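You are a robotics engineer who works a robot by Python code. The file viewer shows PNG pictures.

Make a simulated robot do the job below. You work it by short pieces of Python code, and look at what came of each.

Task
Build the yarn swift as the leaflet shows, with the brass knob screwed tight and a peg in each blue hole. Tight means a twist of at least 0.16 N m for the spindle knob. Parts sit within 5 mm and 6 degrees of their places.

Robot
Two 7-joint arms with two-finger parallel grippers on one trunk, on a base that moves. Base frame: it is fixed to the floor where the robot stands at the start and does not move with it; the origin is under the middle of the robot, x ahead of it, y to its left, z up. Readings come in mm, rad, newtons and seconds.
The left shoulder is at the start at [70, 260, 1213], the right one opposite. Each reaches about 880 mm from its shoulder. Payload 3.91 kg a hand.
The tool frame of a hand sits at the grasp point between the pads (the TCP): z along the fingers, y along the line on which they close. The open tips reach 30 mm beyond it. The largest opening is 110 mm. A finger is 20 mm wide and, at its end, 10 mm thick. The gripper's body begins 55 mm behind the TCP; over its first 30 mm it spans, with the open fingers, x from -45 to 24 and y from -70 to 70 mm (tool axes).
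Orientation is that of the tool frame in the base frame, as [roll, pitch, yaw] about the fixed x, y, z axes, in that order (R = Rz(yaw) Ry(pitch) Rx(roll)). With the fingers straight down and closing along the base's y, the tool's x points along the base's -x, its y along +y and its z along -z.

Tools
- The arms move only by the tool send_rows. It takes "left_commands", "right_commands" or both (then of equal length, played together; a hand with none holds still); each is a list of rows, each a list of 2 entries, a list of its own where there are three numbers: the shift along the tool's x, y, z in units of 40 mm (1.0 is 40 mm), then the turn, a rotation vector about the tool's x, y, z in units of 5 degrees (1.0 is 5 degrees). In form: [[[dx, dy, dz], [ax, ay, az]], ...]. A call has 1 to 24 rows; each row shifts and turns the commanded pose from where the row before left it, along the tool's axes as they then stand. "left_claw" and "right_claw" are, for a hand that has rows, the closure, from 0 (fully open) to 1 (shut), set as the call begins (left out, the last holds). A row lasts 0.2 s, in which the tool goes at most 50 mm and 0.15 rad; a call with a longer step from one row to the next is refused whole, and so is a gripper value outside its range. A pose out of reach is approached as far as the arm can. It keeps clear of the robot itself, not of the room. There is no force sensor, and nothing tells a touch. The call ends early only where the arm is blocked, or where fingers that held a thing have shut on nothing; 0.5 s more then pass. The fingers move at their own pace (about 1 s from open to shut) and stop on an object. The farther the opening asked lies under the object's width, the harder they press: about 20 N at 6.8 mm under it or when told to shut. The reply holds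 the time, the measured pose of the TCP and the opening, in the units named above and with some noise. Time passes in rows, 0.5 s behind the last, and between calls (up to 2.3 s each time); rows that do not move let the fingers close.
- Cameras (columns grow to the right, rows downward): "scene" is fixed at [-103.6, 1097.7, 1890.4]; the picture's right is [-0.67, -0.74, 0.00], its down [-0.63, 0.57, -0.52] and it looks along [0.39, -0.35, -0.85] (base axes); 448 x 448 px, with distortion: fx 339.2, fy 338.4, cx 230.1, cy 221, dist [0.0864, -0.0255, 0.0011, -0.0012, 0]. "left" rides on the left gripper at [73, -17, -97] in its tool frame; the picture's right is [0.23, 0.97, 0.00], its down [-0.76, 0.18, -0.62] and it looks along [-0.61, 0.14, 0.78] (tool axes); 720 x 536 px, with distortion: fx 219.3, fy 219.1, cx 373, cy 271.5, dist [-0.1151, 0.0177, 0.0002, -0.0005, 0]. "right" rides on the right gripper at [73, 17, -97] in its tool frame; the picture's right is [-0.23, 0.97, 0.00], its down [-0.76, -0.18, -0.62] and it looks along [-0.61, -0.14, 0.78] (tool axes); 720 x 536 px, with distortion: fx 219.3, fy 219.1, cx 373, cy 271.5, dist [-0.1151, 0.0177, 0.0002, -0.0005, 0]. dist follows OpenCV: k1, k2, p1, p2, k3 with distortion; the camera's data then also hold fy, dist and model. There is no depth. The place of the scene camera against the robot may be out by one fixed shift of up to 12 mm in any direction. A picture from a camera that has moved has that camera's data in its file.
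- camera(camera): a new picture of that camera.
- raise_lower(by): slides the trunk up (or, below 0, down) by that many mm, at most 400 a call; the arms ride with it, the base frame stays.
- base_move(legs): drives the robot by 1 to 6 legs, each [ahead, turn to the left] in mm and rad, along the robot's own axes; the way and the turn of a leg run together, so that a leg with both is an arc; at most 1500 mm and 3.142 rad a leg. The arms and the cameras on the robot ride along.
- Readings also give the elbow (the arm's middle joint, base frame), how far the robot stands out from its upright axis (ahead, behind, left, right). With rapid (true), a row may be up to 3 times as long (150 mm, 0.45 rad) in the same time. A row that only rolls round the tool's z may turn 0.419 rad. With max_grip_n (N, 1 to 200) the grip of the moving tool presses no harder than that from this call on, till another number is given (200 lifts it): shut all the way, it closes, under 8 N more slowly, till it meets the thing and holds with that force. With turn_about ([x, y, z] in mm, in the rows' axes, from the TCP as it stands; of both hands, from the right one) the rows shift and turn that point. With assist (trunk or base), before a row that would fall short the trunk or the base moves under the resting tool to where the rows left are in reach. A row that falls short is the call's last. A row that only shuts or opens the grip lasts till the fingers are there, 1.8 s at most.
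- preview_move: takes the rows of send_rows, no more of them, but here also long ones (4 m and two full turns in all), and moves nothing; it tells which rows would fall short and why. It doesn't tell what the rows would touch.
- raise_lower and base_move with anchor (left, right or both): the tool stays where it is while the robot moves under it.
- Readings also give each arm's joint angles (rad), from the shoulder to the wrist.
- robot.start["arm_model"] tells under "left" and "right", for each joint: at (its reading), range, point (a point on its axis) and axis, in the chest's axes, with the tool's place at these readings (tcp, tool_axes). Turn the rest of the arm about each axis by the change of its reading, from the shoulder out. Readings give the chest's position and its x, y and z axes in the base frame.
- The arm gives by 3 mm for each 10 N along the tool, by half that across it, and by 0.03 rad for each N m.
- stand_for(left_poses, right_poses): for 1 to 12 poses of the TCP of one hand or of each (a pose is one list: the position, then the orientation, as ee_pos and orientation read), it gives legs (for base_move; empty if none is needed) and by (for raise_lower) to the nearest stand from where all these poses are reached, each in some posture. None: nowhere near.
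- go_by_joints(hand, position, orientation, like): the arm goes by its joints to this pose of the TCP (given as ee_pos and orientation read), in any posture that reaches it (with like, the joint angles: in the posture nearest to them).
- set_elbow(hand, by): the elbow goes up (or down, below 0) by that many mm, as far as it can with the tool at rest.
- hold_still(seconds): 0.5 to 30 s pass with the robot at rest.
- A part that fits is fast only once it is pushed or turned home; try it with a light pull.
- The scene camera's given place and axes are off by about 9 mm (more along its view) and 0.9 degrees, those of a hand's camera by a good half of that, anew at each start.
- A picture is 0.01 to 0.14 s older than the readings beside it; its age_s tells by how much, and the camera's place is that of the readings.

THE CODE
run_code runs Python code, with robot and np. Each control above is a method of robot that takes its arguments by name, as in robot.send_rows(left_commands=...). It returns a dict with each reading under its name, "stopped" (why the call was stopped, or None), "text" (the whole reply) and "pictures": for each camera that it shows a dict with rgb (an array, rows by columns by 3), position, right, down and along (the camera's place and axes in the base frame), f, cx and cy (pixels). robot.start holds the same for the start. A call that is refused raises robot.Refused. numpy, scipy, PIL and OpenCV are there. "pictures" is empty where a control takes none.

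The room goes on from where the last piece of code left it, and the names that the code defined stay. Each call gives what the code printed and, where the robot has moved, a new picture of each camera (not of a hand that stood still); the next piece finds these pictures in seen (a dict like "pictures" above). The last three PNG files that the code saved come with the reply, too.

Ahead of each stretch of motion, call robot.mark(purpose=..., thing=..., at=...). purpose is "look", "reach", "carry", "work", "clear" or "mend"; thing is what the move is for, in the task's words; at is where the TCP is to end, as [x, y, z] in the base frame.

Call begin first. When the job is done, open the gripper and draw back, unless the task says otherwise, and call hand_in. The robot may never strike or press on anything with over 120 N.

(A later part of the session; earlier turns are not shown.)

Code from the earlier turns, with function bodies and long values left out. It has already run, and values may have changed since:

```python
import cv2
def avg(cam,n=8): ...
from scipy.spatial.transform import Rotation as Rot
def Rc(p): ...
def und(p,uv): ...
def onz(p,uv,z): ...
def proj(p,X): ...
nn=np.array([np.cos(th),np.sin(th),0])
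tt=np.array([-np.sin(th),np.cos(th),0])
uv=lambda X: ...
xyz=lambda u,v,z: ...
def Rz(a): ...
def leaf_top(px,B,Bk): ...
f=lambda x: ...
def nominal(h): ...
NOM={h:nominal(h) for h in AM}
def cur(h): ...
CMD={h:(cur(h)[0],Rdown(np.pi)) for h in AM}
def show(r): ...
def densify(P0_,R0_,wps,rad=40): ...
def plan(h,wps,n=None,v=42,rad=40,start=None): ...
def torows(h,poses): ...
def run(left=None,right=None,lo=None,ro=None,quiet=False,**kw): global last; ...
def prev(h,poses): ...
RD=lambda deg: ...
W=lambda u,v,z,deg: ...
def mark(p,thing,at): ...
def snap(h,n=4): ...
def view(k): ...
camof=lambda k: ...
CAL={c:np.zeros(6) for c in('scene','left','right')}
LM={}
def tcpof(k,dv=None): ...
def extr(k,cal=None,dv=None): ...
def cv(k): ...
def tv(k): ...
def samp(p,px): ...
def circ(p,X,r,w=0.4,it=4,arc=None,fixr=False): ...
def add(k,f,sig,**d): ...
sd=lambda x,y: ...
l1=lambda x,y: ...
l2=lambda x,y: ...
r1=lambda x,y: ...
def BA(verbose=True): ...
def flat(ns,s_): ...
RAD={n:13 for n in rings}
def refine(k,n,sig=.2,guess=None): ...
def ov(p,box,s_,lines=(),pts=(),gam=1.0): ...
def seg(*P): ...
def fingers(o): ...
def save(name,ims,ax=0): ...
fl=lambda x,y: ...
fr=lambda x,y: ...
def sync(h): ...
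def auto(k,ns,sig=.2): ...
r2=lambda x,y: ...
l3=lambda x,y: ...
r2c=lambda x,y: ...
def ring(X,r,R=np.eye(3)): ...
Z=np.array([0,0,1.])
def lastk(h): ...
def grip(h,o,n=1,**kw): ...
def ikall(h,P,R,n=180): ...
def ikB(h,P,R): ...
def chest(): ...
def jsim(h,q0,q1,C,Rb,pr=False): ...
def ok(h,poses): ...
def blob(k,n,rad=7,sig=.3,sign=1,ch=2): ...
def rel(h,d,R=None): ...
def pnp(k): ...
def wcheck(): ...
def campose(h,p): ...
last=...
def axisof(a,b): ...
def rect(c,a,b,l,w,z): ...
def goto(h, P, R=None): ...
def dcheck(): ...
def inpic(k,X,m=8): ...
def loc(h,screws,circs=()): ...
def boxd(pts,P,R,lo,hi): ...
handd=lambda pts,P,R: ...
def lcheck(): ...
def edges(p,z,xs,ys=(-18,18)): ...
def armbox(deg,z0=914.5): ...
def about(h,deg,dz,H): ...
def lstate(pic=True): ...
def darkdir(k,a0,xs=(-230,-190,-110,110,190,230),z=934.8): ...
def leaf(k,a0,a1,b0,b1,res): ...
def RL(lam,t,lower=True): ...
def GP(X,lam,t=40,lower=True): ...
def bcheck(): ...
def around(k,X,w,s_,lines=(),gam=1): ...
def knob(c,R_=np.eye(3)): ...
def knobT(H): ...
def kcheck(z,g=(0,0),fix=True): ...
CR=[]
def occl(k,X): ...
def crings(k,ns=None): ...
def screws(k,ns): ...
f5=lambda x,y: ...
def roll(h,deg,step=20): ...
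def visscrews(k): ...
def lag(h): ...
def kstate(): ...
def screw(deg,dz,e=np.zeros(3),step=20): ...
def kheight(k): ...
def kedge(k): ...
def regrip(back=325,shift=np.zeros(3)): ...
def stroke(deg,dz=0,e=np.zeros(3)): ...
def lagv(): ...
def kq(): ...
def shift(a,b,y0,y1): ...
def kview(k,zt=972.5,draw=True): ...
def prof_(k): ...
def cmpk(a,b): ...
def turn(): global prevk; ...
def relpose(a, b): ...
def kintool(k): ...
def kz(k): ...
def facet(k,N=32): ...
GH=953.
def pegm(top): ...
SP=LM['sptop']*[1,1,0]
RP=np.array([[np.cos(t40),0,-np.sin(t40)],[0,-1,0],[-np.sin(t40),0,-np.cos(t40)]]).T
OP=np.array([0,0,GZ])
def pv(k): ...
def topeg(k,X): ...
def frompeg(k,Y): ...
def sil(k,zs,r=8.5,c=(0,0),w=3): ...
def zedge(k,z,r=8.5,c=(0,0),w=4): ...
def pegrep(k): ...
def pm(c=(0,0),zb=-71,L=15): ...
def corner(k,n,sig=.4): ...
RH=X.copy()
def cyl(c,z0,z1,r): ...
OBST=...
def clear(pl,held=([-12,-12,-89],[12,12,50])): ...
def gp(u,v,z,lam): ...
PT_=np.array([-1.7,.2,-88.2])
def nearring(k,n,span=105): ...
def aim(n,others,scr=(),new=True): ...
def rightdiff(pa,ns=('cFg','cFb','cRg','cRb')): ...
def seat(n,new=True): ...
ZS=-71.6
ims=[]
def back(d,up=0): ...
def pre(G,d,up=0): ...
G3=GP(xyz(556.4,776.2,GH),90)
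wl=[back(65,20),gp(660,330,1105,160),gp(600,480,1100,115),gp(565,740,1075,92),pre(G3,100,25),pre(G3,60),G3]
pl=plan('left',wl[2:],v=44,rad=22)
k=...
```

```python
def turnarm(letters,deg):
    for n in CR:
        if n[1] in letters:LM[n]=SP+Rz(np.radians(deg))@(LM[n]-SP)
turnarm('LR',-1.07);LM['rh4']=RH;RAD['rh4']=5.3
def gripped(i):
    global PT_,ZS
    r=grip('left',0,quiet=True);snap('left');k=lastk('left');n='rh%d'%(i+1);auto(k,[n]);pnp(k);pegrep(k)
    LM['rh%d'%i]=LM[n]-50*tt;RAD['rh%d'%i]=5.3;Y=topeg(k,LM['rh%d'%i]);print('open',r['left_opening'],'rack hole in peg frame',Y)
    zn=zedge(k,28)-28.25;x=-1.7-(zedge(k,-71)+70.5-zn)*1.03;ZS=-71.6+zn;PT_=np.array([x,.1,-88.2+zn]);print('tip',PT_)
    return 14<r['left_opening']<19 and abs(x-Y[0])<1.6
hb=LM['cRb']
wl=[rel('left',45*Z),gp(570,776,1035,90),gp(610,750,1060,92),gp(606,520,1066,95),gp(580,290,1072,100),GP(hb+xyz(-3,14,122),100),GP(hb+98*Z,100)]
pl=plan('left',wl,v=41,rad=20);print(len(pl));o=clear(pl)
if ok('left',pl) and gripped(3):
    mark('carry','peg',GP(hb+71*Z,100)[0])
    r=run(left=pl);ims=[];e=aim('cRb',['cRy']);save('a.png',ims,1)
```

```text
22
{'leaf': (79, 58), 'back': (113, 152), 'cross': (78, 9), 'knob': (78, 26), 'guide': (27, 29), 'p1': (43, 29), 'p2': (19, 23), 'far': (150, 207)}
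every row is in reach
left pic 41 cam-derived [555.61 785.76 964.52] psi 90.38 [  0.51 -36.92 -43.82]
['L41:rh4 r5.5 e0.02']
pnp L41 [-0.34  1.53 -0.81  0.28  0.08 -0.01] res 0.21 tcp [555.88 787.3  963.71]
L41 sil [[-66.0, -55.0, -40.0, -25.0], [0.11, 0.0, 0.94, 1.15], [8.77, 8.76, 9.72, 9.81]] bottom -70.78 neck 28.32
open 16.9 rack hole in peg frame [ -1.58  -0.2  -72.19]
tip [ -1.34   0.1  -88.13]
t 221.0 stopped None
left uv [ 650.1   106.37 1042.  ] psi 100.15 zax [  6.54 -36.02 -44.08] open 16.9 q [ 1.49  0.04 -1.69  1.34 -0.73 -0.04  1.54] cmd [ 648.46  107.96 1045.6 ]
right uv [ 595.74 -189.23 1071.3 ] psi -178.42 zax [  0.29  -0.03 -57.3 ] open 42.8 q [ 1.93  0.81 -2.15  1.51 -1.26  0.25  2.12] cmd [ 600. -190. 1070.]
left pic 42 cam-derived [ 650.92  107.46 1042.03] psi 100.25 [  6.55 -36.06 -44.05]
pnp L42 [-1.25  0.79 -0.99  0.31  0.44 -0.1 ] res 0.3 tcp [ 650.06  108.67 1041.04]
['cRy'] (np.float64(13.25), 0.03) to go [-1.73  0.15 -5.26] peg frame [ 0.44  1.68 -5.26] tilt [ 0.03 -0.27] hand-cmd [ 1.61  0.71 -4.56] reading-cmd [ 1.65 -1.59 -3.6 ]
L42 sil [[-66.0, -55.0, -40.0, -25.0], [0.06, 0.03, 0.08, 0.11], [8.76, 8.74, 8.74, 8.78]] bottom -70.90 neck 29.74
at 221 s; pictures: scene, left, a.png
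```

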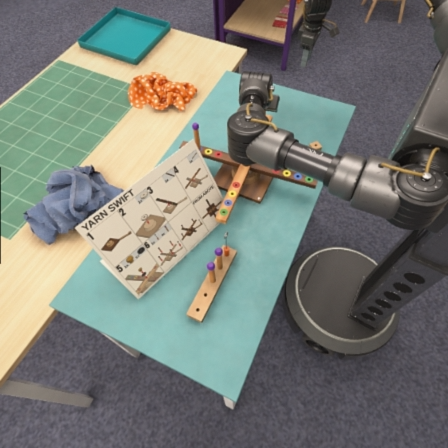

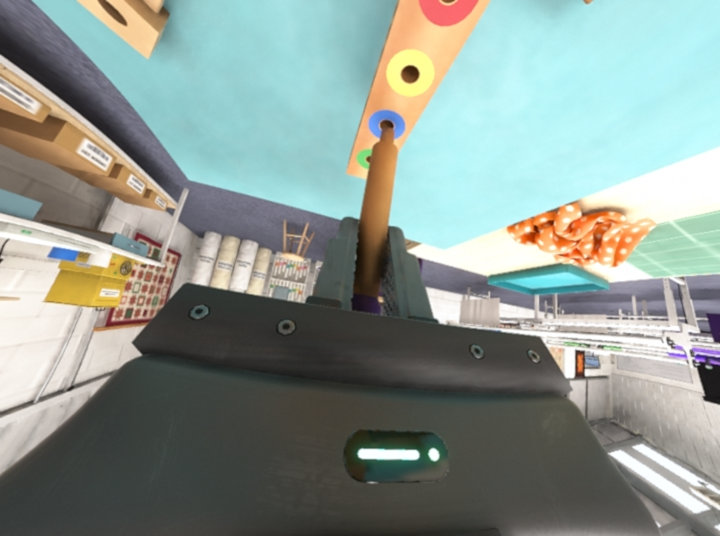

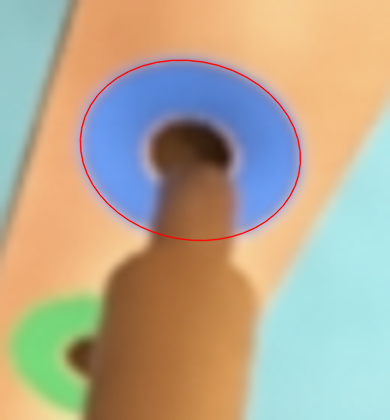

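```python
def insert(n,oth,e,lam):
    run(left=[rel('left',e*[.9,.9,0]+min(0,e[2]+3)*Z)],quiet=True);e=aim(n,oth)
    for _ in range(2):
        if np.linalg.norm(e[:2])>1.1: run(left=[rel('left',e*[.7,.7,0])],quiet=True);e=aim(n,oth)
    if np.linalg.norm(e[:2])>1.1:return False
    mark('work','peg',GP(LM[n]+71*Z,lam)[0]);d0=(tcpof(lastk('left'))[0]-CMD['left'][0])[2];D=5-e[2];h_=e*[.6,.6,0]
    run(left=[rel('left',h_-z*D*Z) for z in(.25,.6,1)],quiet=True);e=aim(n,oth)
    d1=(tcpof(lastk('left'))[0]-CMD['left'][0])[2]
    if d1-d0>1.6 or np.linalg.norm(e[:2])>1.2:print('check!',d0,d1);return False
    D=ZS-PT_[2]+1.5-e[2]
    run(left=[rel('left',-z*D*Z) for z in(.25,.55,.8,.92,1)],quiet=True);return seat(n)<1
ims=[];done=insert('cRb',['cRy'],e,100);print(done);save('a.png',ims,1)
```

```text
left pic 43 cam-derived [ 648.07  108.04 1040.92] psi 100.19 [  6.56 -35.93 -44.15]
pnp L43 [ 0.11  1.25 -0.54  0.44 -0.06  0.  ] res 0.16 tcp [ 648.65  109.15 1040.39]
['cRy'] (np.float64(13.25), 0.03) to go [-0.41 -0.6  -4.58] peg frame [-0.56  0.51 -4.58] tilt [-0.02 -0.43] hand-cmd [ 1.75  1.05 -2.95] reading-cmd [ 2.33 -1.48 -2.44]
L43 sil [[-66.0, -55.0, -40.0, -25.0], [-0.01, 0.04, 0.08, 0.11], [8.78, 8.75, 8.75, 8.77]] bottom -71.40 neck 29.83
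left pic 44 cam-derived [ 649.38  106.97 1032.45] psi 100.13 [  6.45 -36.01 -44.1 ]
pnp L44 [-0.1   0.81  0.9  -0.16 -0.19 -0.  ] res 4.1 tcp [ 649.6   107.75 1033.35]
['cRy'] (np.float64(13.03), 0.06) to go [-1.23  1.    2.43] peg frame [1.21 1.03 2.43] tilt [ 0.04 -0.31] hand-cmd [ 2.94  0.02 -0.4 ] reading-cmd [ 2.89  0.7  -2.05]
L44 sil [[-66.0, -55.0, -40.0, -25.0], [-0.06, 0.13, 0.09, 0.12], [8.86, 8.81, 8.72, 8.77]] bottom -70.75 neck 30.56
check! -2.9501734596583447 -0.4031296042996928
False
at 222 s; pictures: scene, left, a.png
```

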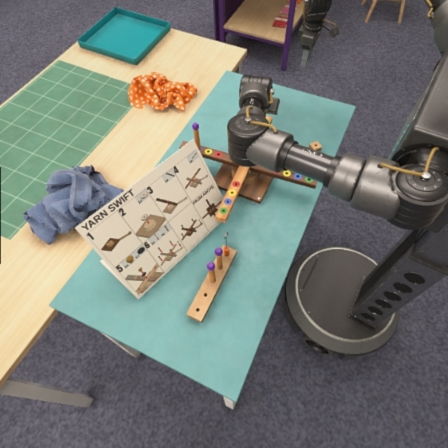

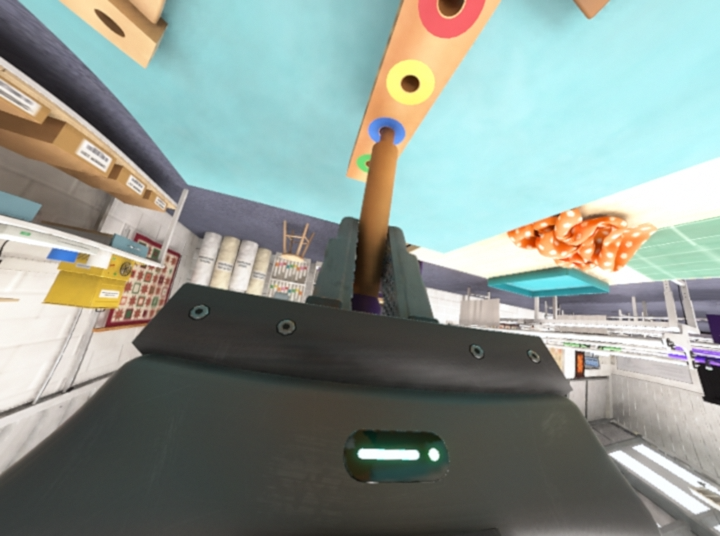

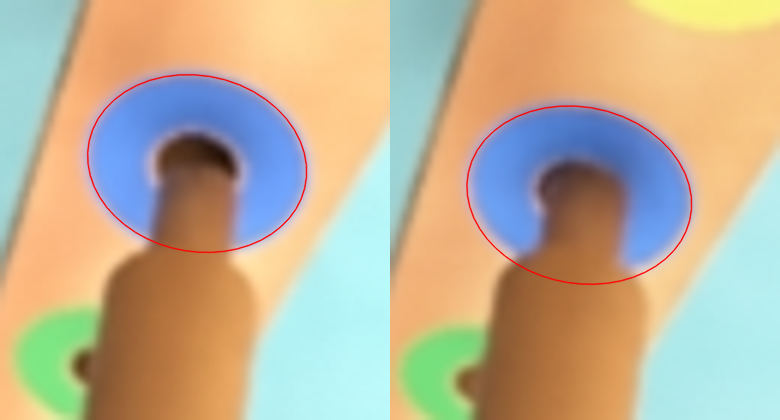

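```python
rightdiff(avg('right',2),('cRg','cRr'))
mark('mend','peg',GP(LM['cRb']+71*Z,100)[0])
ims=[];run(left=[rel('left',4.5*Z),rel('left',5.5*Z+xyz(-1.1,-.2,0))],quiet=True);e=aim('cRb',['cRy']);rightdiff(avg('right',2),('cRg','cRr'));save('a.png',ims,1)
```

```text
cRg apparent shift [-0.38 -5.14  0.  ]; cRr apparent shift [ 3.95 -4.55  0.  ]; 
left pic 45 cam-derived [ 647.72  106.16 1035.81] psi 100.06 [  6.46 -36.06 -44.06]
pnp L45 [ 0.01  3.27 -0.53  0.4  -0.1   0.35] res 1.14 tcp [ 648.98  109.19 1035.29]
['cRy'] (np.float64(13.22), 0.03) to go [-0.71 -0.38  0.49] peg frame [-0.24  0.77  0.49] tilt [-0.02 -0.28] hand-cmd [ 3.42  1.65 -3.97] reading-cmd [ 1.77  1.27 -3.15]
L45 sil [[-66.0, -55.0, -40.0, -25.0], [-0.1, 0.79, 0.08, 0.11], [8.93, 9.49, 8.73, 8.78]] bottom -70.72 neck 29.83
cRg apparent shift [1.7  0.33 0.  ]; cRr apparent shift [-2.19 -2.51  0.  ];
at 223 s; pictures: scene, left, a.png
```

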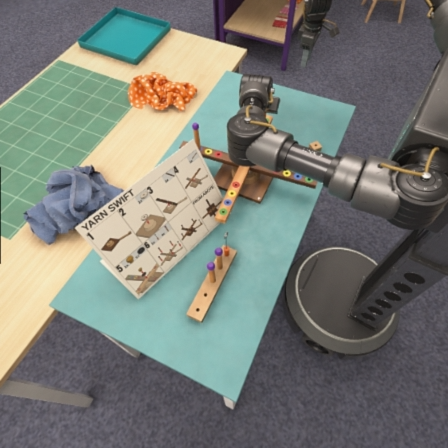

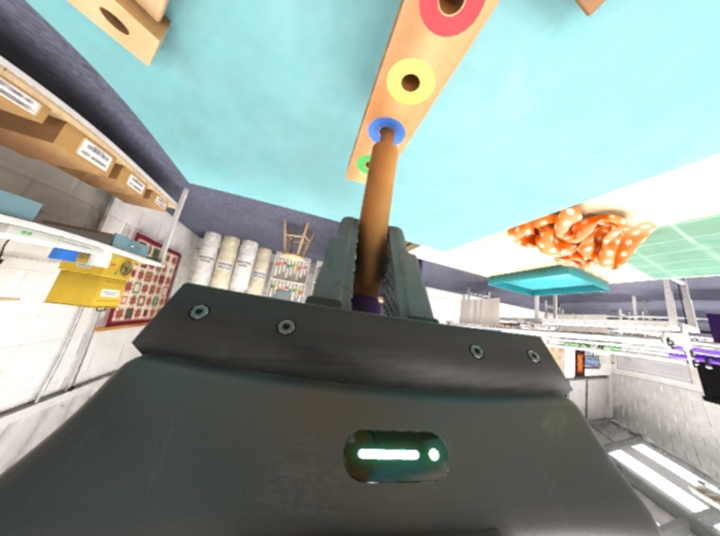

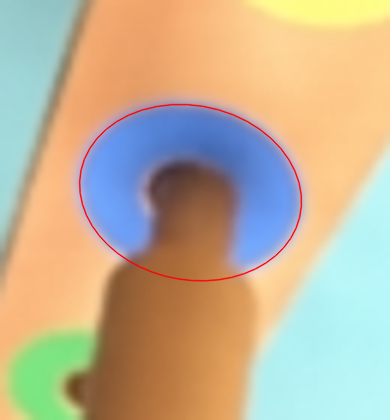

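```python
ims=[];run(left=[rel('left',2.5*Z),rel('left',3*Z+xyz(-.9,-.6,0)),rel('left',2*Z+xyz(-.9,-.6,0))],quiet=True);e=aim('cRb',['cRy']);save('a.png',ims,1)
```

```text
left pic 46 cam-derived [ 647.84  105.89 1038.8 ] psi 100.23 [  6.46 -35.95 -44.15]
pnp L46 [-0.03  2.28 -0.62  0.45 -0.04  0.19] res 0.64 tcp [ 648.68  108.01 1038.17]
['cRy'] (np.float64(13.23), 0.03) to go [-0.26  0.57 -2.37] peg frame [ 0.59  0.15 -2.37] tilt [ 0.08 -0.41] hand-cmd [ 4.02  1.07 -3.08] reading-cmd [ 2.69  0.35 -2.45]
L46 sil [[-66.0, -55.0, -40.0, -25.0], [-0.07, 0.05, 0.07, 0.11], [8.86, 8.77, 8.72, 8.78]] bottom -71.26 neck 29.39
at 224 s; pictures: scene, left, a.png
```

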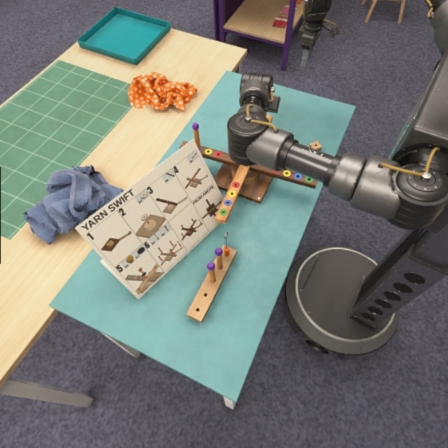

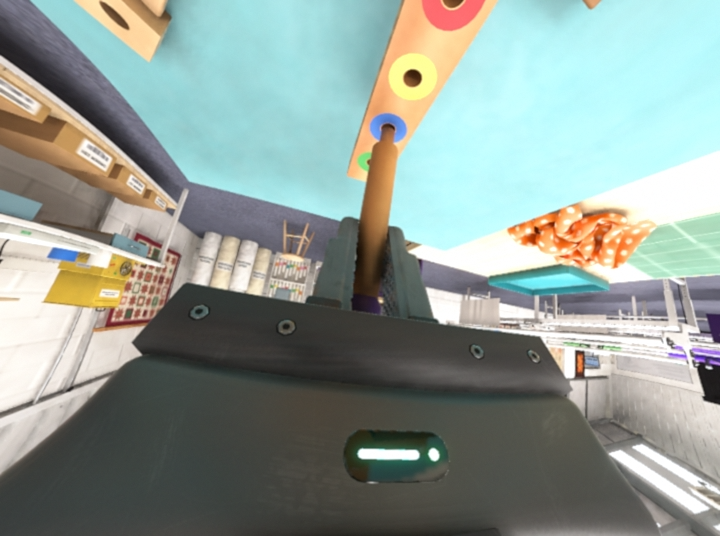

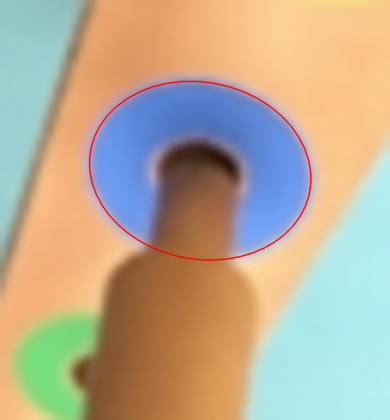

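```python
def depth(n):
    # how far the tenon is in, read from the ring's place against the peg
    k=lastk('left');p=pv(k);Y=topeg(k,LM[n]);X,rr,e=circ(p,Y,13.4,w=.4,arc=7+np.linspace(-95,95,50),it=8,fixr=True)
    o=p['position'];d=X-o;Y=o+d*(PT_[0]-o[0])/d[0];print('in by %.1f side %.1f fit %.2f'%(Y[2]-PT_[2],Y[1]-PT_[1],e));return Y[2]-PT_[2]
mark('work','peg',GP(LM['cRb']+71*Z,100)[0])
ims=[];run(left=[rel('left',xyz(-.3,.3,-z)) for z in(1.5,3,5,7)],quiet=True);e=aim('cRb',['cRy']);d=depth('cRb')
def home(n,d):
    D=ZS-PT_[2]+1.8-d;run(left=[rel('left',-z*D*Z) for z in(.25,.55,.8,.92,1)],quiet=True);return seat(n)<1
if d>2.8: print(home('cRb',d))
save('a.png',ims,1)
```

```text
left pic 47 cam-derived [ 645.27  106.3  1031.72] psi 100.22 [  6.66 -36.06 -44.03]
pnp L47 [ 3.47  1.29  0.1   0.42 -0.58  0.06] res 0.45 tcp [ 648.97  106.17 1031.82]
[] (np.float64(12.99), 0.04) to go [-0.91  2.71  3.94] peg frame [2.84 0.4  3.93] tilt [-0.12 -0.23] hand-cmd [ 4.61 -1.07 -2.43] reading-cmd [ 3.22 -1.23 -2.15]
L47 sil [[-66.0, -55.0, -40.0, -25.0], [-0.26, 0.32, 0.06, 0.11], [9.06, 9.03, 8.73, 8.78]] bottom -70.69 neck 29.85
in by 1.5 side 0.3 fit 0.08
at 225 s; pictures: scene, left, a.png
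```

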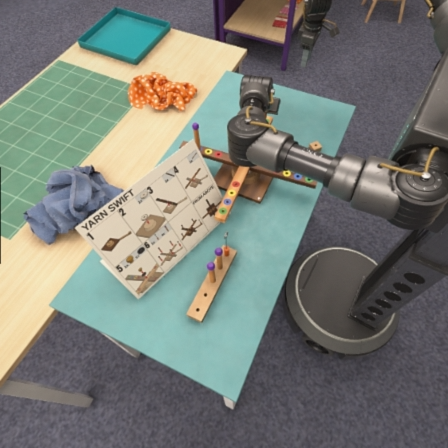

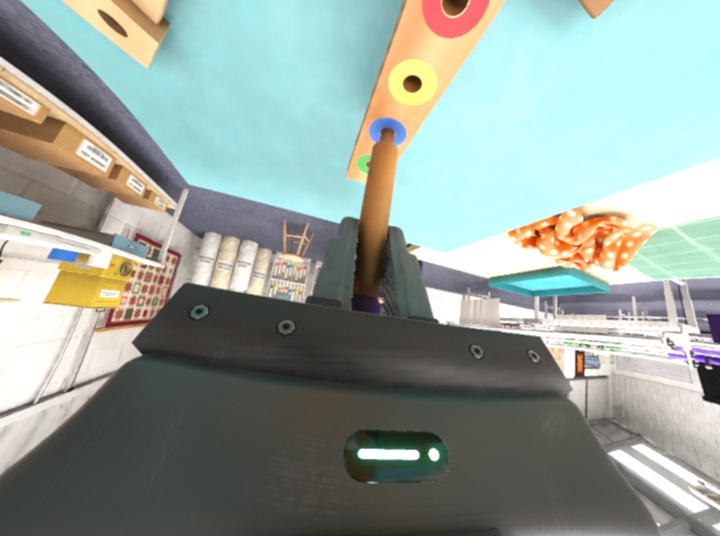

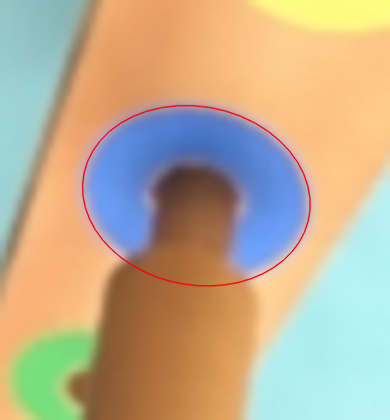

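```python
pa=avg('right',10);p1=dict(cv('R65'));p1['rgb']=pa['rgb']
save('a.png',[ov(p1,(565,175,655,235),9),ov(pv('L41'),(340,275,400,320),6,gam=.6),ov(pv('L47'),(340,275,400,320),6,gam=.6)],1)
save('b.png',[ov(pv(k),(370,112,405,150),11,gam=.8) for k in('L31','L46','L47','L27')],1)
```

```text
at 225 s; pictures: a.png, b.png
```

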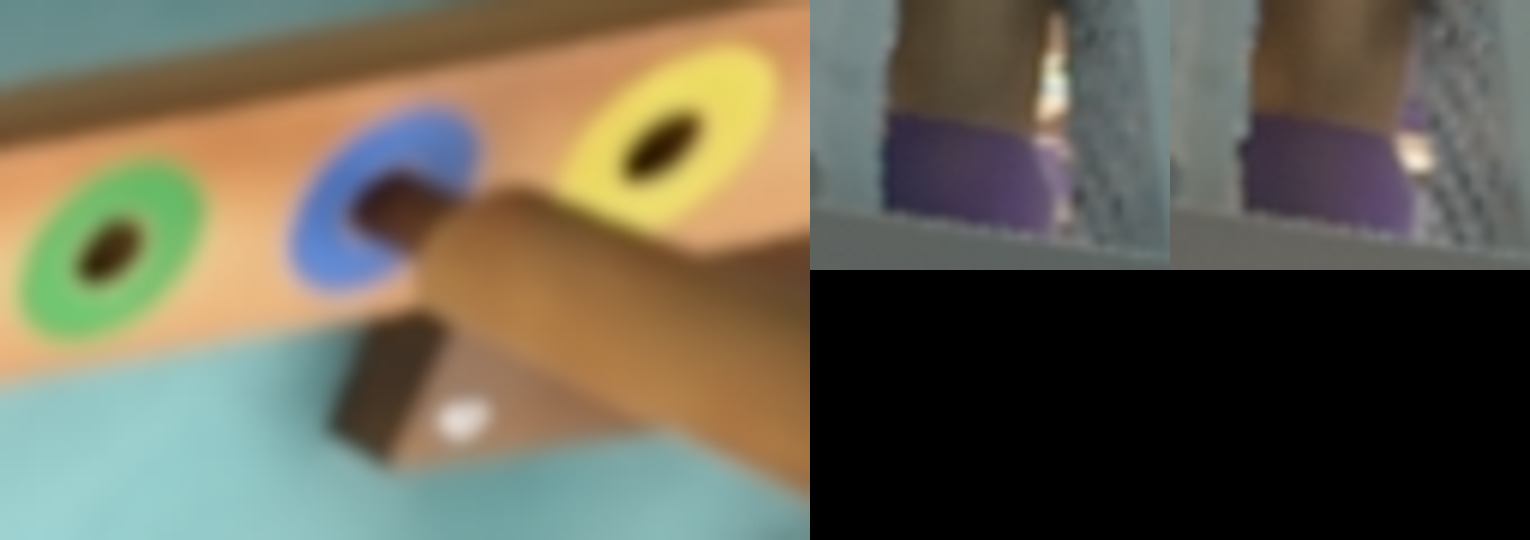

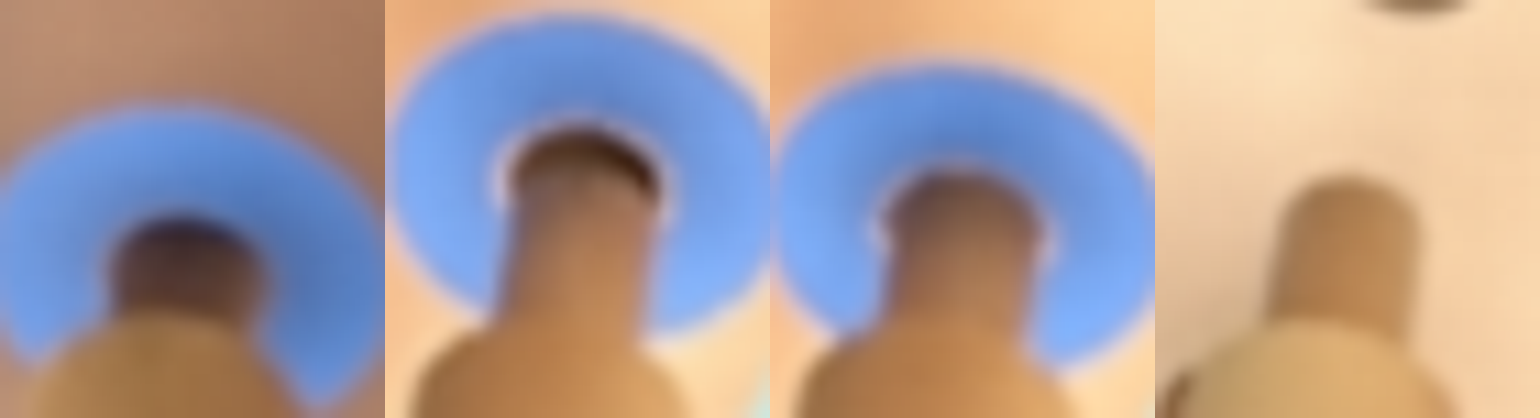

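```python
def relstatic(a,b,mask):
    A=cv2.cvtColor(view(a)['rgb'].astype(np.uint8),cv2.COLOR_RGB2GRAY);B=cv2.cvtColor(view(b)['rgb'].astype(np.uint8),cv2.COLOR_RGB2GRAY)
    f0=cv2.goodFeaturesToTrack(A,200,.01,5,mask=mask);f1,st,_=cv2.calcOpticalFlowPyrLK(A,B,f0,None,winSize=(15,15));g=st.ravel()==1;p=cv(a)
    x0=np.c_[und(p,f0[g]),np.ones(g.sum())];x1=np.c_[und(p,f1[g]),np.ones(g.sum())];x0/=np.linalg.norm(x0,axis=1)[:,None];x1/=np.linalg.norm(x1,axis=1)[:,None]
    X=x0@Rc(p).T*2800-(extr(b)[0]-extr(a)[0]);X/=np.linalg.norm(X,axis=1)[:,None];return Rot.align_vectors(X,x1)[0].as_matrix()
m=np.zeros((536,720),np.uint8);m[215:280,120:310]=255;m[250:330,450:700]=255;m[150:340,10:130]=255
ref=None
for k in('L43','L42','L44','L45','L46','L47'):
    Rk=relstatic('L43',k,m);p=cv(k);p.update(right=Rk[:,0],down=Rk[:,1],along=Rk[:,2]);o=p['position']
    X,rr,e=circ(p,LM['sock'],5,it=8);zr=view(k)['ee'][0][2]*.5+campose('left',view(k))[0][2]*.5-tcpof(k)[0][2]
    t,Rn=NOM['left'];Rt=Rk@(Rn@Rot.from_rotvec(CAL['left'][3:]/1000).as_matrix()).T;tip=o+Rt@(OP+RP@PT_-t-CAL['left'][:3])
    Y=circ(p,LM['cRy'],5,it=8)[0];B=circ(p,LM['cRb'],13.2,w=.4,arc=125+np.linspace(-105,105,50),it=8)
    print(k,'tip-sock',uv(tip-X),round(rr,2),round(e,2),'yellow-sock',uv(Y-X)[:2],'blue-sock',uv(B[0]-X)[:2],round(B[1],2),'spacing',np.linalg.norm((Y-B[0])[:2]).round(2))
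p0=cv('R65')
for n in('cRg','cRy'):
    a=circ(p0,LM[n]+3*nn,13.2,it=10)[0];b=circ(p1,LM[n]-3*tt,13.2,it=10);print(n,uv(b[0]-a),b[1:])
```

```text
L43 tip-sock [210.16  45.21  58.05] 5.15 0.09 yellow-sock [206.64  84.49] blue-sock [209.11  42.6 ] 15.06 spacing 41.96
L42 tip-sock [210.43  44.23  58.43] 5.06 0.07 yellow-sock [205.57  84.36] blue-sock [207.95  42.51] 15.15 spacing 41.92
L44 tip-sock [211.81  46.94  50.74] 5.17 0.11 yellow-sock [207.7  87. ] blue-sock [209.81  46.07] 15.1 spacing 40.98
L45 tip-sock [209.08  45.52  52.94] 5.14 0.1 yellow-sock [205.44  84.84] blue-sock [207.54  43.29] 15.03 spacing 41.61
L46 tip-sock [208.66  44.09  55.81] 5.09 0.09 yellow-sock [205.4   84.45] blue-sock [207.59  42.67] 15.11 spacing 41.84
L47 tip-sock [208.2   44.61  49.24] 5.15 0.11 yellow-sock [204.73  86.11] blue-sock [206.51  45.5 ] 14.78 spacing 40.64
cRg [-3.13 -2.78  0.  ] (np.float64(8.728361312488818), 0.8783465133148489)
cRy [-3.1   0.54  0.  ] (np.float64(9.221013000538385), 0.6264783714462858)
at 225 s; pictures: none, as the robot has not moved
```

```python
for k in('L27','L28','L30','L31','L42','L43','L44','L45','L46','L47'):
    s1=sil(k,[-83.5,-81.5],4.6,(-1.5,0),1.8);p=pv(k);n='cFb' if int(k[1:])<40 else 'cRb'
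    if k=='L27':print(k,s1.T.round(2).tolist());continue
    X,rr,e=circ(p,topeg(k,LM[n]),13.3,w=.2,arc=7+np.linspace(-120,120,60),it=8);d=(np.r_[-1.5,0,0]-p['position'])*[1,1,0];d/=np.linalg.norm(d)
    print(k,s1.T.round(2).tolist(),'ring side %.2f'%((X-[-1.5,0,0])@np.cross(d,Z)),round(rr,2),round(e,2))
for k,n in[('L28','cFy'),('L28','cFb'),('L42','cRy'),('L46','cRy'),('L32','cFy'),('R19','cLr'),('R5','dr2')]:print(k,n,circ(cv(k),LM[n],5,w=.3,it=6)[1:])
```

```text
L27 [[-83.5, -81.5], [0.04, 0.03], [4.74, 4.77]]
L28 [[-83.5, -81.5], [0.15, 0.13], [4.55, 4.59]] ring side -0.20 13.41 0.03
L30 [[-83.5, -81.5], [-0.01, -0.02], [4.67, 4.64]] ring side -0.23 13.45 0.03
L31 [[-83.5, -81.5], [0.02, -0.01], [5.0, 4.89]] ring side 0.07 13.46 0.03
L42 [[-83.5, -81.5], [-0.03, -0.06], [4.77, 4.83]] ring side 1.66 13.23 0.03
L43 [[-83.5, -81.5], [-0.02, -0.05], [4.73, 4.76]] ring side 0.68 13.26 0.03
L44 [[-83.5, -81.5], [-0.03, -0.09], [4.79, 4.75]] ring side 0.96 12.9 0.09
L45 [[-83.5, -81.5], [-0.05, -0.11], [4.84, 4.78]] ring side 0.97 13.18 0.04
L46 [[-83.5, -81.5], [-0.08, -0.08], [4.77, 4.76]] ring side 0.22 13.25 0.04
L47 [[-83.5, -81.5], [-0.09, -0.12], [4.79, 4.78]] ring side 0.20 12.9 0.05
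L28 cFy (np.float64(5.26838016264751), 0.027106898800762558)
L28 cFb (np.float64(4.905191375191166), 0.04142643232853116)
L42 cRy (np.float64(5.061408490402089), 0.02681885731463929)
L46 cRy (np.float64(5.066981703042612), 0.024493790011811623)
L32 cFy (np.float64(5.193355765613617), 0.03920513763795652)
R19 cLr (np.float64(4.850735713565606), 0.03809025824429968)
R5 dr2 (np.float64(5.10439849000182), 0.019115471707956466)
at 225 s; pictures: none, as the robot has not moved
```

```python
def fine(n,new=True):
    if new:snap('left',3)
    k=lastk('left');p=pv(k);c=(PT_[0],0);d=(np.r_[c,0]-p['position'])*[1,1,0];d/=np.linalg.norm(d)
    im=p['rgb'][95:175,355:420].astype(float);w=((im[...,2]-im[...,0])>45)&((im[...,2]-im[...,1])>25);ys,xs=np.nonzero(w)
    g=onz(p,((xs.min()+xs.max())/2+355,ys.min()+95+14.5),topeg(k,LM[n])[2])
    X,rr,e=circ(p,g,13.3,w=.22,arc=7+np.linspace(-105,105,60),it=8)
    o=p['position'];Y=o+(X-o)*(PT_[0]-o[0])/(X-o)[0];side=(X-np.r_[c,0])@np.cross(d,Z)-TY
    print('in by %.1f side %.2f ring r %.2f fit %.2f; by height %.1f; x err %.2f'%(Y[2]-PT_[2],side,rr,e,X[2]-PT_[2],X[0]-PT_[0]));ims.append(ov(p,(365,105,410,160),7));return Y[2]-PT_[2],side
TY=-.08;ims=[];fine('cRb',False)
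run(left=[rel('left',xyz(-.1,.45,-.5)),rel('left',xyz(-.2,.9,-1))],quiet=True);d,sd_=fine('cRb')
if d<3:
    run(left=[rel('left',xyz(0,-v,0)) for v in(.5,1,1.5,2)],quiet=True);d,sd_=fine('cRb')
save('a.png',ims,1)
```

```text
in by 1.0 side 0.30 ring r 12.96 fit 0.04; by height 3.9; x err 2.89
left pic 48 cam-derived [ 646.66  106.47 1030.33] psi 100.22 [  6.52 -36.18 -43.95]
in by 1.0 side 0.31 ring r 12.76 fit 0.05; by height 5.4; x err 4.27
left pic 49 cam-derived [ 647.28  106.03 1031.22] psi 100.27 [  6.53 -36.06 -44.05]
in by 1.0 side 0.07 ring r 12.85 fit 0.04; by height 4.5; x err 3.47
at 227 s; pictures: scene, a.png
```

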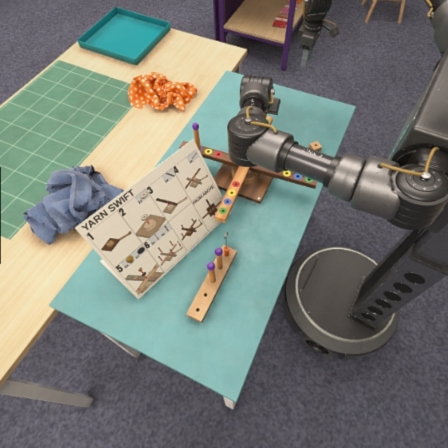

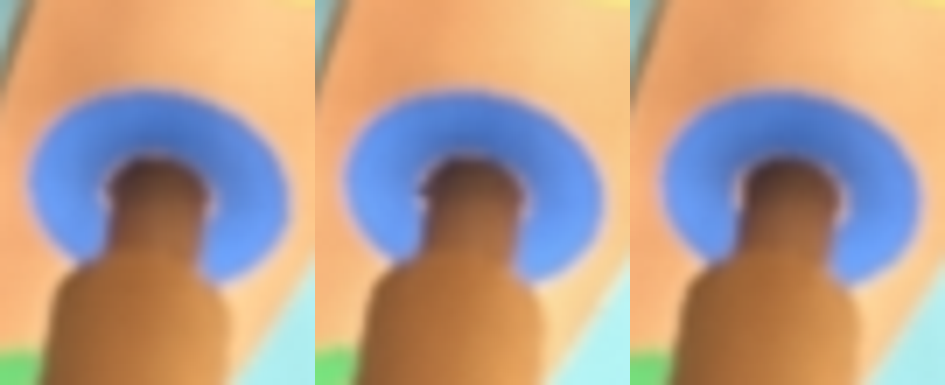

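```python
def zprof(k,z0,z1,r,c=(-1.7,0),span=25):
    p=pv(k);d=(p['position']-np.r_[c,0]);a0=np.arctan2(d[1],d[0]);zz=np.arange(z0,z1,.2)
    v=np.mean([samp(p,proj(p,np.r_[c,0]+r*np.array([np.cos(a),np.sin(a),0])+zz[:,None]*Z)) for a in a0+np.radians(np.linspace(-span,span,9))],0);return zz,v
def zed(k,z0,z1,r,span=25):
    zz,v=zprof(k,z0,z1,r,span=span);g=np.linalg.norm(np.diff(v,axis=0),axis=1);g=np.maximum(g-.5*g.max(),0);return round(float((g*(zz[1:]+zz[:-1])/2).sum()/g.sum()),2)
print('tenon end',[(k,zed(k,-90.5,-84,4.75)) for k in('L27','L28')])
print('shoulder',[(k,zed(k,-75,-68,8.75,60)) for k in('L26','L27','L28','L31','L32','L37','L41','L42','L43','L46','L47','L49')])
print('shoulder, flanks',[(k,round(zedge(k,-72,8.75,(-1.7,0)),2)) for k in('L26','L27','L28','L31','L32','L37','L41','L44','L45','L47','L48','L49')])
sv=PT_.copy();PT_=np.array([-1.7,0,-88.2]);ims=[]
for k,n in[('L31','cFb'),('L32','cFb'),('L37','cFb'),('L44','cRb'),('L45','cRb'),('L46','cRb'),('L47','cRb'),('L49','cRb')]:
    p=pv(k);Y0=topeg(k,LM[n]);Y0=Y0 if k in('L31','L44','L45','L46') else np.array([-1.7,0,-71.7 if n=='cFb' else -87.4])
    X,rr,e=circ(p,Y0,13.3,w=.22,arc=7+np.linspace(-100,100,60),it=8);o=p['position'];Y=o+(X-o)*(-1.7-o[0])/(X-o)[0];print(k,'ring centre on the axis at z %.2f'%Y[2],'r there %.2f'%(rr*(Y-o)[2]/(X-o)[2]),round(e,2))
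PT_=sv
```

```text
tenon end [('L27', -87.76), ('L28', -89.37)]
shoulder [('L26', -71.87), ('L27', -71.62), ('L28', -72.37), ('L31', -72.11), ('L32', -72.0), ('L37', -71.69), ('L41', -72.07), ('L42', -72.12), ('L43', -72.11), ('L46', -72.27), ('L47', -72.57), ('L49', -72.56)]
shoulder, flanks [('L26', np.float64(-71.76)), ('L27', np.float64(-71.6)), ('L28', np.float64(-72.28)), ('L31', np.float64(-71.87)), ('L32', np.float64(-72.05)), ('L37', np.float64(-71.78)), ('L41', np.float64(-72.06)), ('L44', np.float64(-72.06)), ('L45', np.float64(-72.02)), ('L47', np.float64(-72.01)), ('L48', np.float64(-72.02)), ('L49', np.float64(-72.0))]
L31 ring centre on the axis at z -83.75 r there 13.52 0.03
L32 ring centre on the axis at z -71.58 r there 13.46 0.05
L37 ring centre on the axis at z -71.57 r there 13.42 0.03
L44 ring centre on the axis at z -87.71 r there 13.22 0.06
L45 ring centre on the axis at z -87.86 r there 13.23 0.03
L46 ring centre on the axis at z -91.63 r there 13.33 0.04
L47 ring centre on the axis at z -87.51 r there 13.33 0.04
L49 ring centre on the axis at z -87.52 r there 13.26 0.05
at 227 s; pictures: none, as the robot has not moved
```

```python
def stat(k,ref='L43'):
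    Rk=relstatic(ref,k,m);p=cv(k);p.update(right=Rk[:,0],down=Rk[:,1],along=Rk[:,2])
    zr=view(k)['ee'][0][2]*.5+campose('left',view(k))[0][2]*.5-.6-tcpof(k)[0][2];p['position']=p['position']+zr*Z;o=p['position']
    X,rr,e=circ(p,LM['sock'],5,it=8);t,Rn=NOM['left'];Rt=Rk@(Rn@Rot.from_rotvec(CAL['left'][3:]/1000).as_matrix()).T;tip=o+Rt@(OP+RP@PT_-t-CAL['left'][:3])-X+LM['sock']
    c=view(k)['cmd'];ct=c[0]+c[1]@(OP+RP@PT_);ee=view(k)['ee'];ca=campose('left',view(k))
    print(k,'tip-hole',uv(tip-LM['cRb']),'cmd-hole',uv(ct-LM['cRb']),'tip-cmd',uv(tip-ct),'readings',uv((ee[0]+ca[0])/2-c[0]),'tilt',uv(Rt@RP[:,2])[:2]*57.3,round(rr,2))
for i in range(42,50):stat('L%d'%i)
```

```text
L42 tip-hole [ 1.07 -0.38  5.34] cmd-hole [ 0.13 -1.33  9.87] tip-cmd [ 0.94  0.95 -4.53] readings [ 2.05 -1.05 -3.58] tilt [-0.04 -0.43] 5.07
L43 tip-hole [0.38 0.21 4.51] cmd-hole [-1.43 -1.19  7.61] tip-cmd [ 1.81  1.4  -3.1 ] readings [ 1.75 -0.77 -2.43] tilt [-0.02 -0.43] 5.15
L44 tip-hole [ 0.28  0.28 -4.6 ] cmd-hole [-1.67 -1.56 -1.97] tip-cmd [ 1.94  1.83 -2.63] readings [ 2.81 -0.04 -1.68] tilt [ 0.04 -0.45] 5.12
L45 tip-hole [-0.56  0.64 -0.45] cmd-hole [-2.77 -1.76  3.53] tip-cmd [ 2.21  2.4  -3.98] readings [ 1.97 -0.05 -3.3 ] tilt [-0.05 -0.3 ] 5.14
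L46 tip-hole [-1.03 -0.83  2.37] cmd-hole [-3.67 -2.36  5.53] tip-cmd [ 2.64  1.53 -3.16] readings [ 2.94 -0.35 -2.46] tilt [-0.03 -0.45] 5.09
L47 tip-hole [-2.01 -0.8  -4.74] cmd-hole [-3.97 -2.06 -1.47] tip-cmd [ 1.96  1.25 -3.27] readings [ 2.07 -1.08 -2.34] tilt [-0.02 -0.34] 5.14
L48 tip-hole [-1.03 -0.13 -5.5 ] cmd-hole [-4.17 -1.16 -2.47] tip-cmd [ 3.14  1.03 -3.03] readings [ 2.69 -0.98 -2.29] tilt [ 0.   -0.15] 5.13
L49 tip-hole [-2.17 -0.83 -5.47] cmd-hole [-4.17 -3.16 -2.47] tip-cmd [ 2.    2.32 -2.99] readings [ 2.42  0.71 -1.99] tilt [-0.01 -0.42] 5.13
at 227 s; pictures: none, as the robot has not moved
```

```python
ims=[]
run(left=[rel('left',xyz(.8,1.5,-1)),rel('left',xyz(1.2,1.5,-4.5))],quiet=True);d,sd_=fine('cRb');stat(lastk('left'))
save('a.png',ims,1)
```

```text
left pic 50 cam-derived [ 648.22  107.45 1025.87] psi 100.2 [  6.43 -36.18 -43.97]
in by 8.2 side 0.42 ring r 13.09 fit 0.04; by height 9.9; x err 1.76
L50 tip-hole [-0.18 -0.32 -9.9 ] cmd-hole [-2.97 -1.66 -6.97] tip-cmd [ 2.79  1.33 -2.93] readings [ 3.16 -0.19 -2.27] tilt [-0.01 -0.14] 5.14
at 227 s; pictures: scene, left, a.png
```

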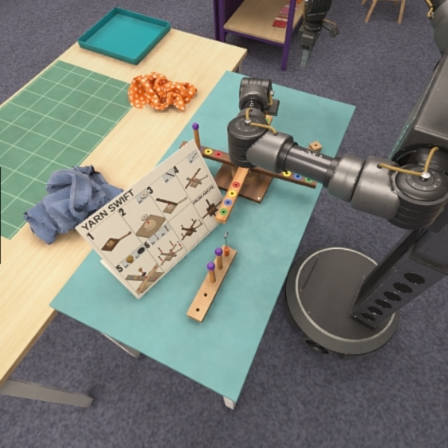

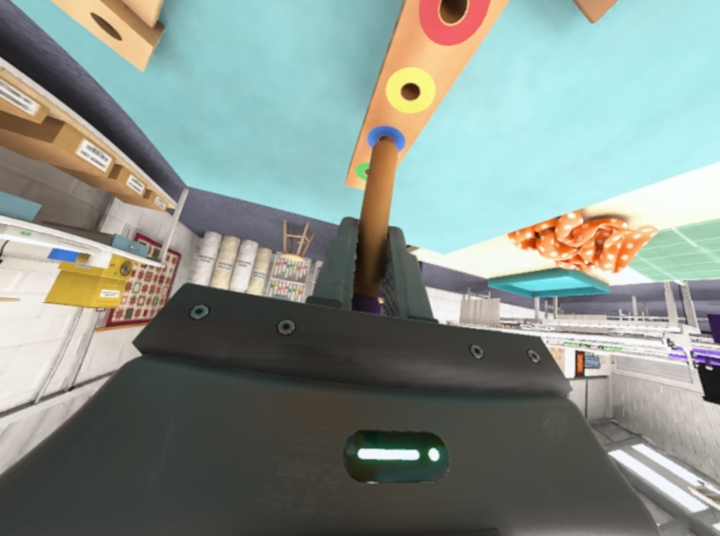

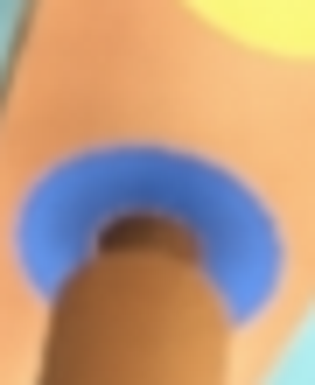

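```python
ims=[]
run(left=[rel('left',xyz(f*1.2,0,-f*9)) for f in(.3,.6,.85,1)],quiet=True);g=seat('cRb');stat(lastk('left'))
save('a.png',ims,1)
```

```text
left pic 51 cam-derived [ 649.08  108.03 1016.7 ] psi 100.29 [  6.52 -36.02 -44.08]
gap -0.8 side 0.3 fit 0.04 arm at -1.7 hand-cmd [ 2.53  0.4  -3.05] [ 3.29 -0.84 -2.75] neck 29.37
L51 tip-hole [  0.12  -0.36 -19.55] cmd-hole [ -1.77  -1.66 -15.97] tip-cmd [ 1.89  1.3  -3.58] readings [ 2.91 -0.22 -2.9 ] tilt [ 0.03 -0.31] 5.13
at 228 s; pictures: scene, left, a.png
```

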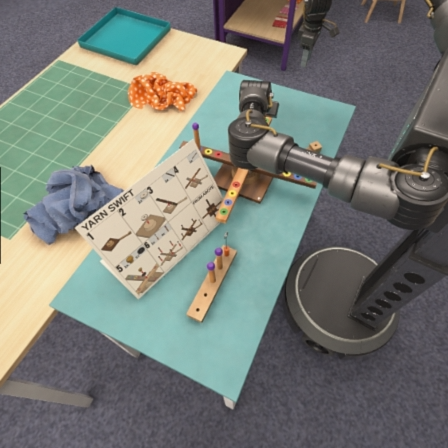

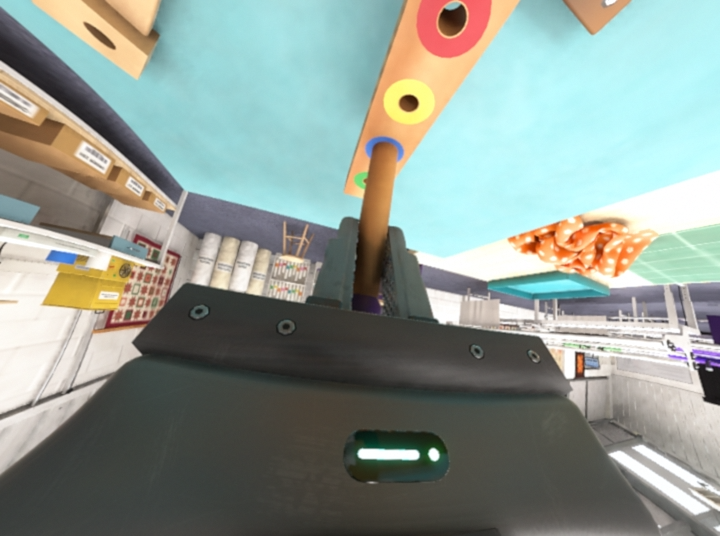

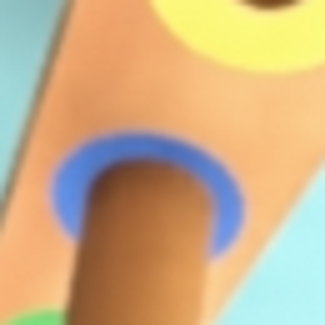

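```python
OBST['right']=cyl(LM['cRb'],936,1058,12);OBST.pop('p2')
mark('clear','peg',xyz(600,250,1110))
run(left=[rel('left',1.5*Z)],quiet=True);grip('left',42,quiet=True);snap('left',3);k=lastk('left');ims=[ov(pv(k),(330,60,450,320),3)]
G2=GP(xyz(556.3,726.2,GH),90)
wl=[back(65,20),gp(590,300,1098,97),gp(560,690,1075,90),pre(G2,100,25),pre(G2,60),G2]
pl=plan('left',wl,v=44,rad=22);print(len(pl));o=clear(pl[3:],None)
if ok('left',pl):
    mark('reach','peg',G2[0])
    r=run(left=pl);snap('left');k=lastk('left');auto(k,['rh3']);pnp(k);pegrep(k)
pa=avg('right',6);p1['rgb']=pa['rgb']
save('a.png',ims+[ov(p1,(540,150,720,330),4,[ring(LM[n],13.2) for n in('cRg','cRb','cRy','cFg','cFy')])],1)
```

```text
left pic 52 cam-derived [ 650.72  106.9  1019.32] psi 100.07 [  6.59 -36.07 -44.03]
21
{'leaf': (106, 999), 'back': (122, 999), 'cross': (128, 999), 'knob': (103, 999), 'guide': (41, 999), 'p1': (20, 999), 'far': (154, 999), 'right': (77, 999)}
every row is in reach
t 235.2 stopped None
left uv [554.55 736.   960.5 ] psi 90.18 zax [  0.55 -36.87 -43.86] open 41.9 q [ 1.42  1.33 -1.87  1.52 -0.88  0.65  0.37] cmd [556.3  735.84 964.49]
right uv [ 595.67 -188.87 1071.4 ] psi -178.42 zax [  0.29  -0.03 -57.3 ] open 42.8 q [ 1.93  0.81 -2.15  1.52 -1.26  0.26  2.12] cmd [ 600. -190. 1070.]
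left pic 53 cam-derived [554.68 735.41 962.68] psi 90.22 [  0.56 -36.85 -43.87]
['L53:rh3 r5.6 e0.03']
pnp L53 [-0.05  2.1  -0.77  0.33 -0.02 -0.06] res 0.19 tcp [555.43 737.37 961.91]
L53 sil [[-66.0, -55.0, -40.0, -25.0], [-0.17, -0.21, 0.46, 0.79], [8.83, 8.83, 9.68, 9.98]] bottom -68.57 neck 31.15
at 235 s; pictures: scene, left, a.png
```

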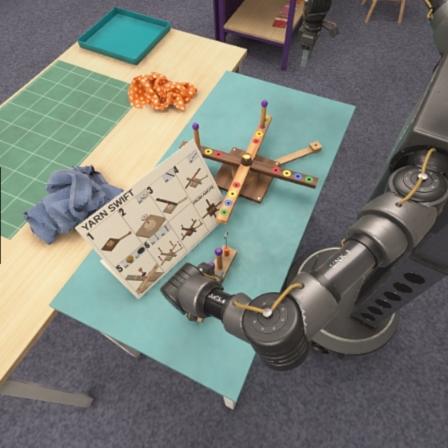

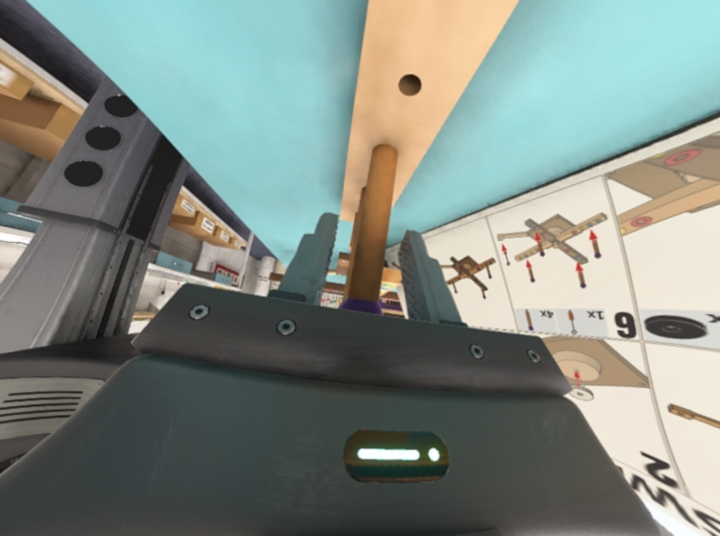

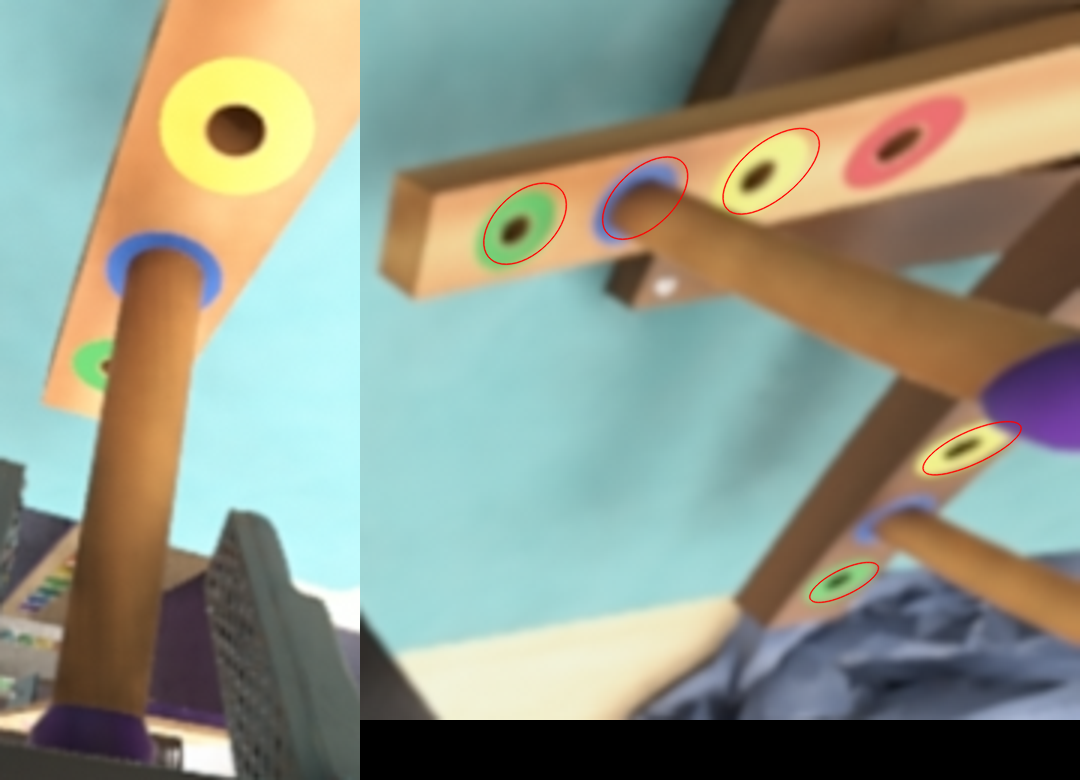

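```python
def gripped(i):
    global PT_,ZS
    r=grip('left',0,quiet=True);snap('left');k=lastk('left');n='rh%d'%(i+1);auto(k,[n]);pnp(k)
    LM['rh%d'%i]=LM[n]-50*tt;RAD['rh%d'%i]=5.3;Y=topeg(k,LM['rh%d'%i]);print('open',r['left_opening'],'rack hole in peg frame',Y)
    zs=zedge(k,Y[2],8.75,(Y[0],0));ZS=zs+.4;PT_=np.array([Y[0],0,zs-16]);print('tip',PT_,sil(k,[-62,-52],8.75).T.round(2).tolist())
    return 14<r['left_opening']<19 and abs(zs-Y[2])<1.6
hb=LM['cNb']
wl=[rel('left',45*Z),gp(542,726,1035,90),gp(498,700,1062,88),gp(470,480,1066,78),GP(hb+xyz(3,14,122),70),GP(hb+98*Z,70)]
pl=plan('left',wl,v=41,rad=20);print(len(pl));o=clear(pl)
if ok('left',pl) and gripped(2):
    mark('carry','peg',GP(hb+71*Z,70)[0])
    r=run(left=pl+[pl[-1]]);ims=[];e=aim('cNb',['cNy','cNr','cNg']);save('a.png',ims,1)
```

```text
16
{'leaf': (128, 116), 'back': (206, 283), 'cross': (78, 9), 'knob': (130, 155), 'guide': (35, 44), 'p1': (20, 24), 'far': (278, 345), 'right': (213, 240)}
every row is in reach
left pic 54 cam-derived [554.22 735.06 962.59] psi 90.21 [  0.57 -36.86 -43.87]
['L54:rh3 r5.6 e0.04']
pnp L54 [-0.04  2.08 -0.75  0.33 -0.03 -0.06] res 0.19 tcp [554.97 736.99 961.84]
open 17.1 rack hole in peg frame [ -1.4   -0.95 -70.31]
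tip [ -1.4    0.   -85.52] [[-62.0, -52.0], [0.02, 0.02], [8.84, 8.83]]
t 240.4 stopped None
left uv [ 453.47  281.41 1041.3 ] psi 70.47 zax [-12.38 -34.64 -43.94] open 17.1 q [ 1.48  0.52 -1.71  2.2  -0.78 -0.04  1.35] cmd [ 450.73  281.44 1045.67]
right uv [ 595.65 -189.19 1071.2 ] psi -178.42 zax [  0.29  -0.03 -57.3 ] open 42.8 q [ 1.94  0.81 -2.15  1.52 -1.27  0.26  2.12] cmd [ 600. -190. 1070.]
left pic 55 cam-derived [ 453.91  279.67 1042.28] psi 70.59 [-12.25 -34.57 -44.03]
pnp L55 [ 0.85  1.72 -1.17  0.27  0.22  1.13] res 0.83 tcp [ 455.35  280.94 1041.1 ]
['cNy', 'cNr', 'cNg'] (np.float64(13.45), 0.02) to go [-4.28  1.45 -7.87] peg frame [-0.08  4.51 -7.88] tilt [-0.01 -0.23] hand-cmd [ 4.62 -0.49 -4.57] reading-cmd [ 2.75 -0.02 -4.37]
L55 sil [[-66.0, -55.0, -40.0, -25.0], [0.01, 0.02, -0.33, 0.04], [8.85, 8.83, 9.16, 8.84]] bottom -68.14 neck 31.19
at 240 s; pictures: scene, left, a.png
```

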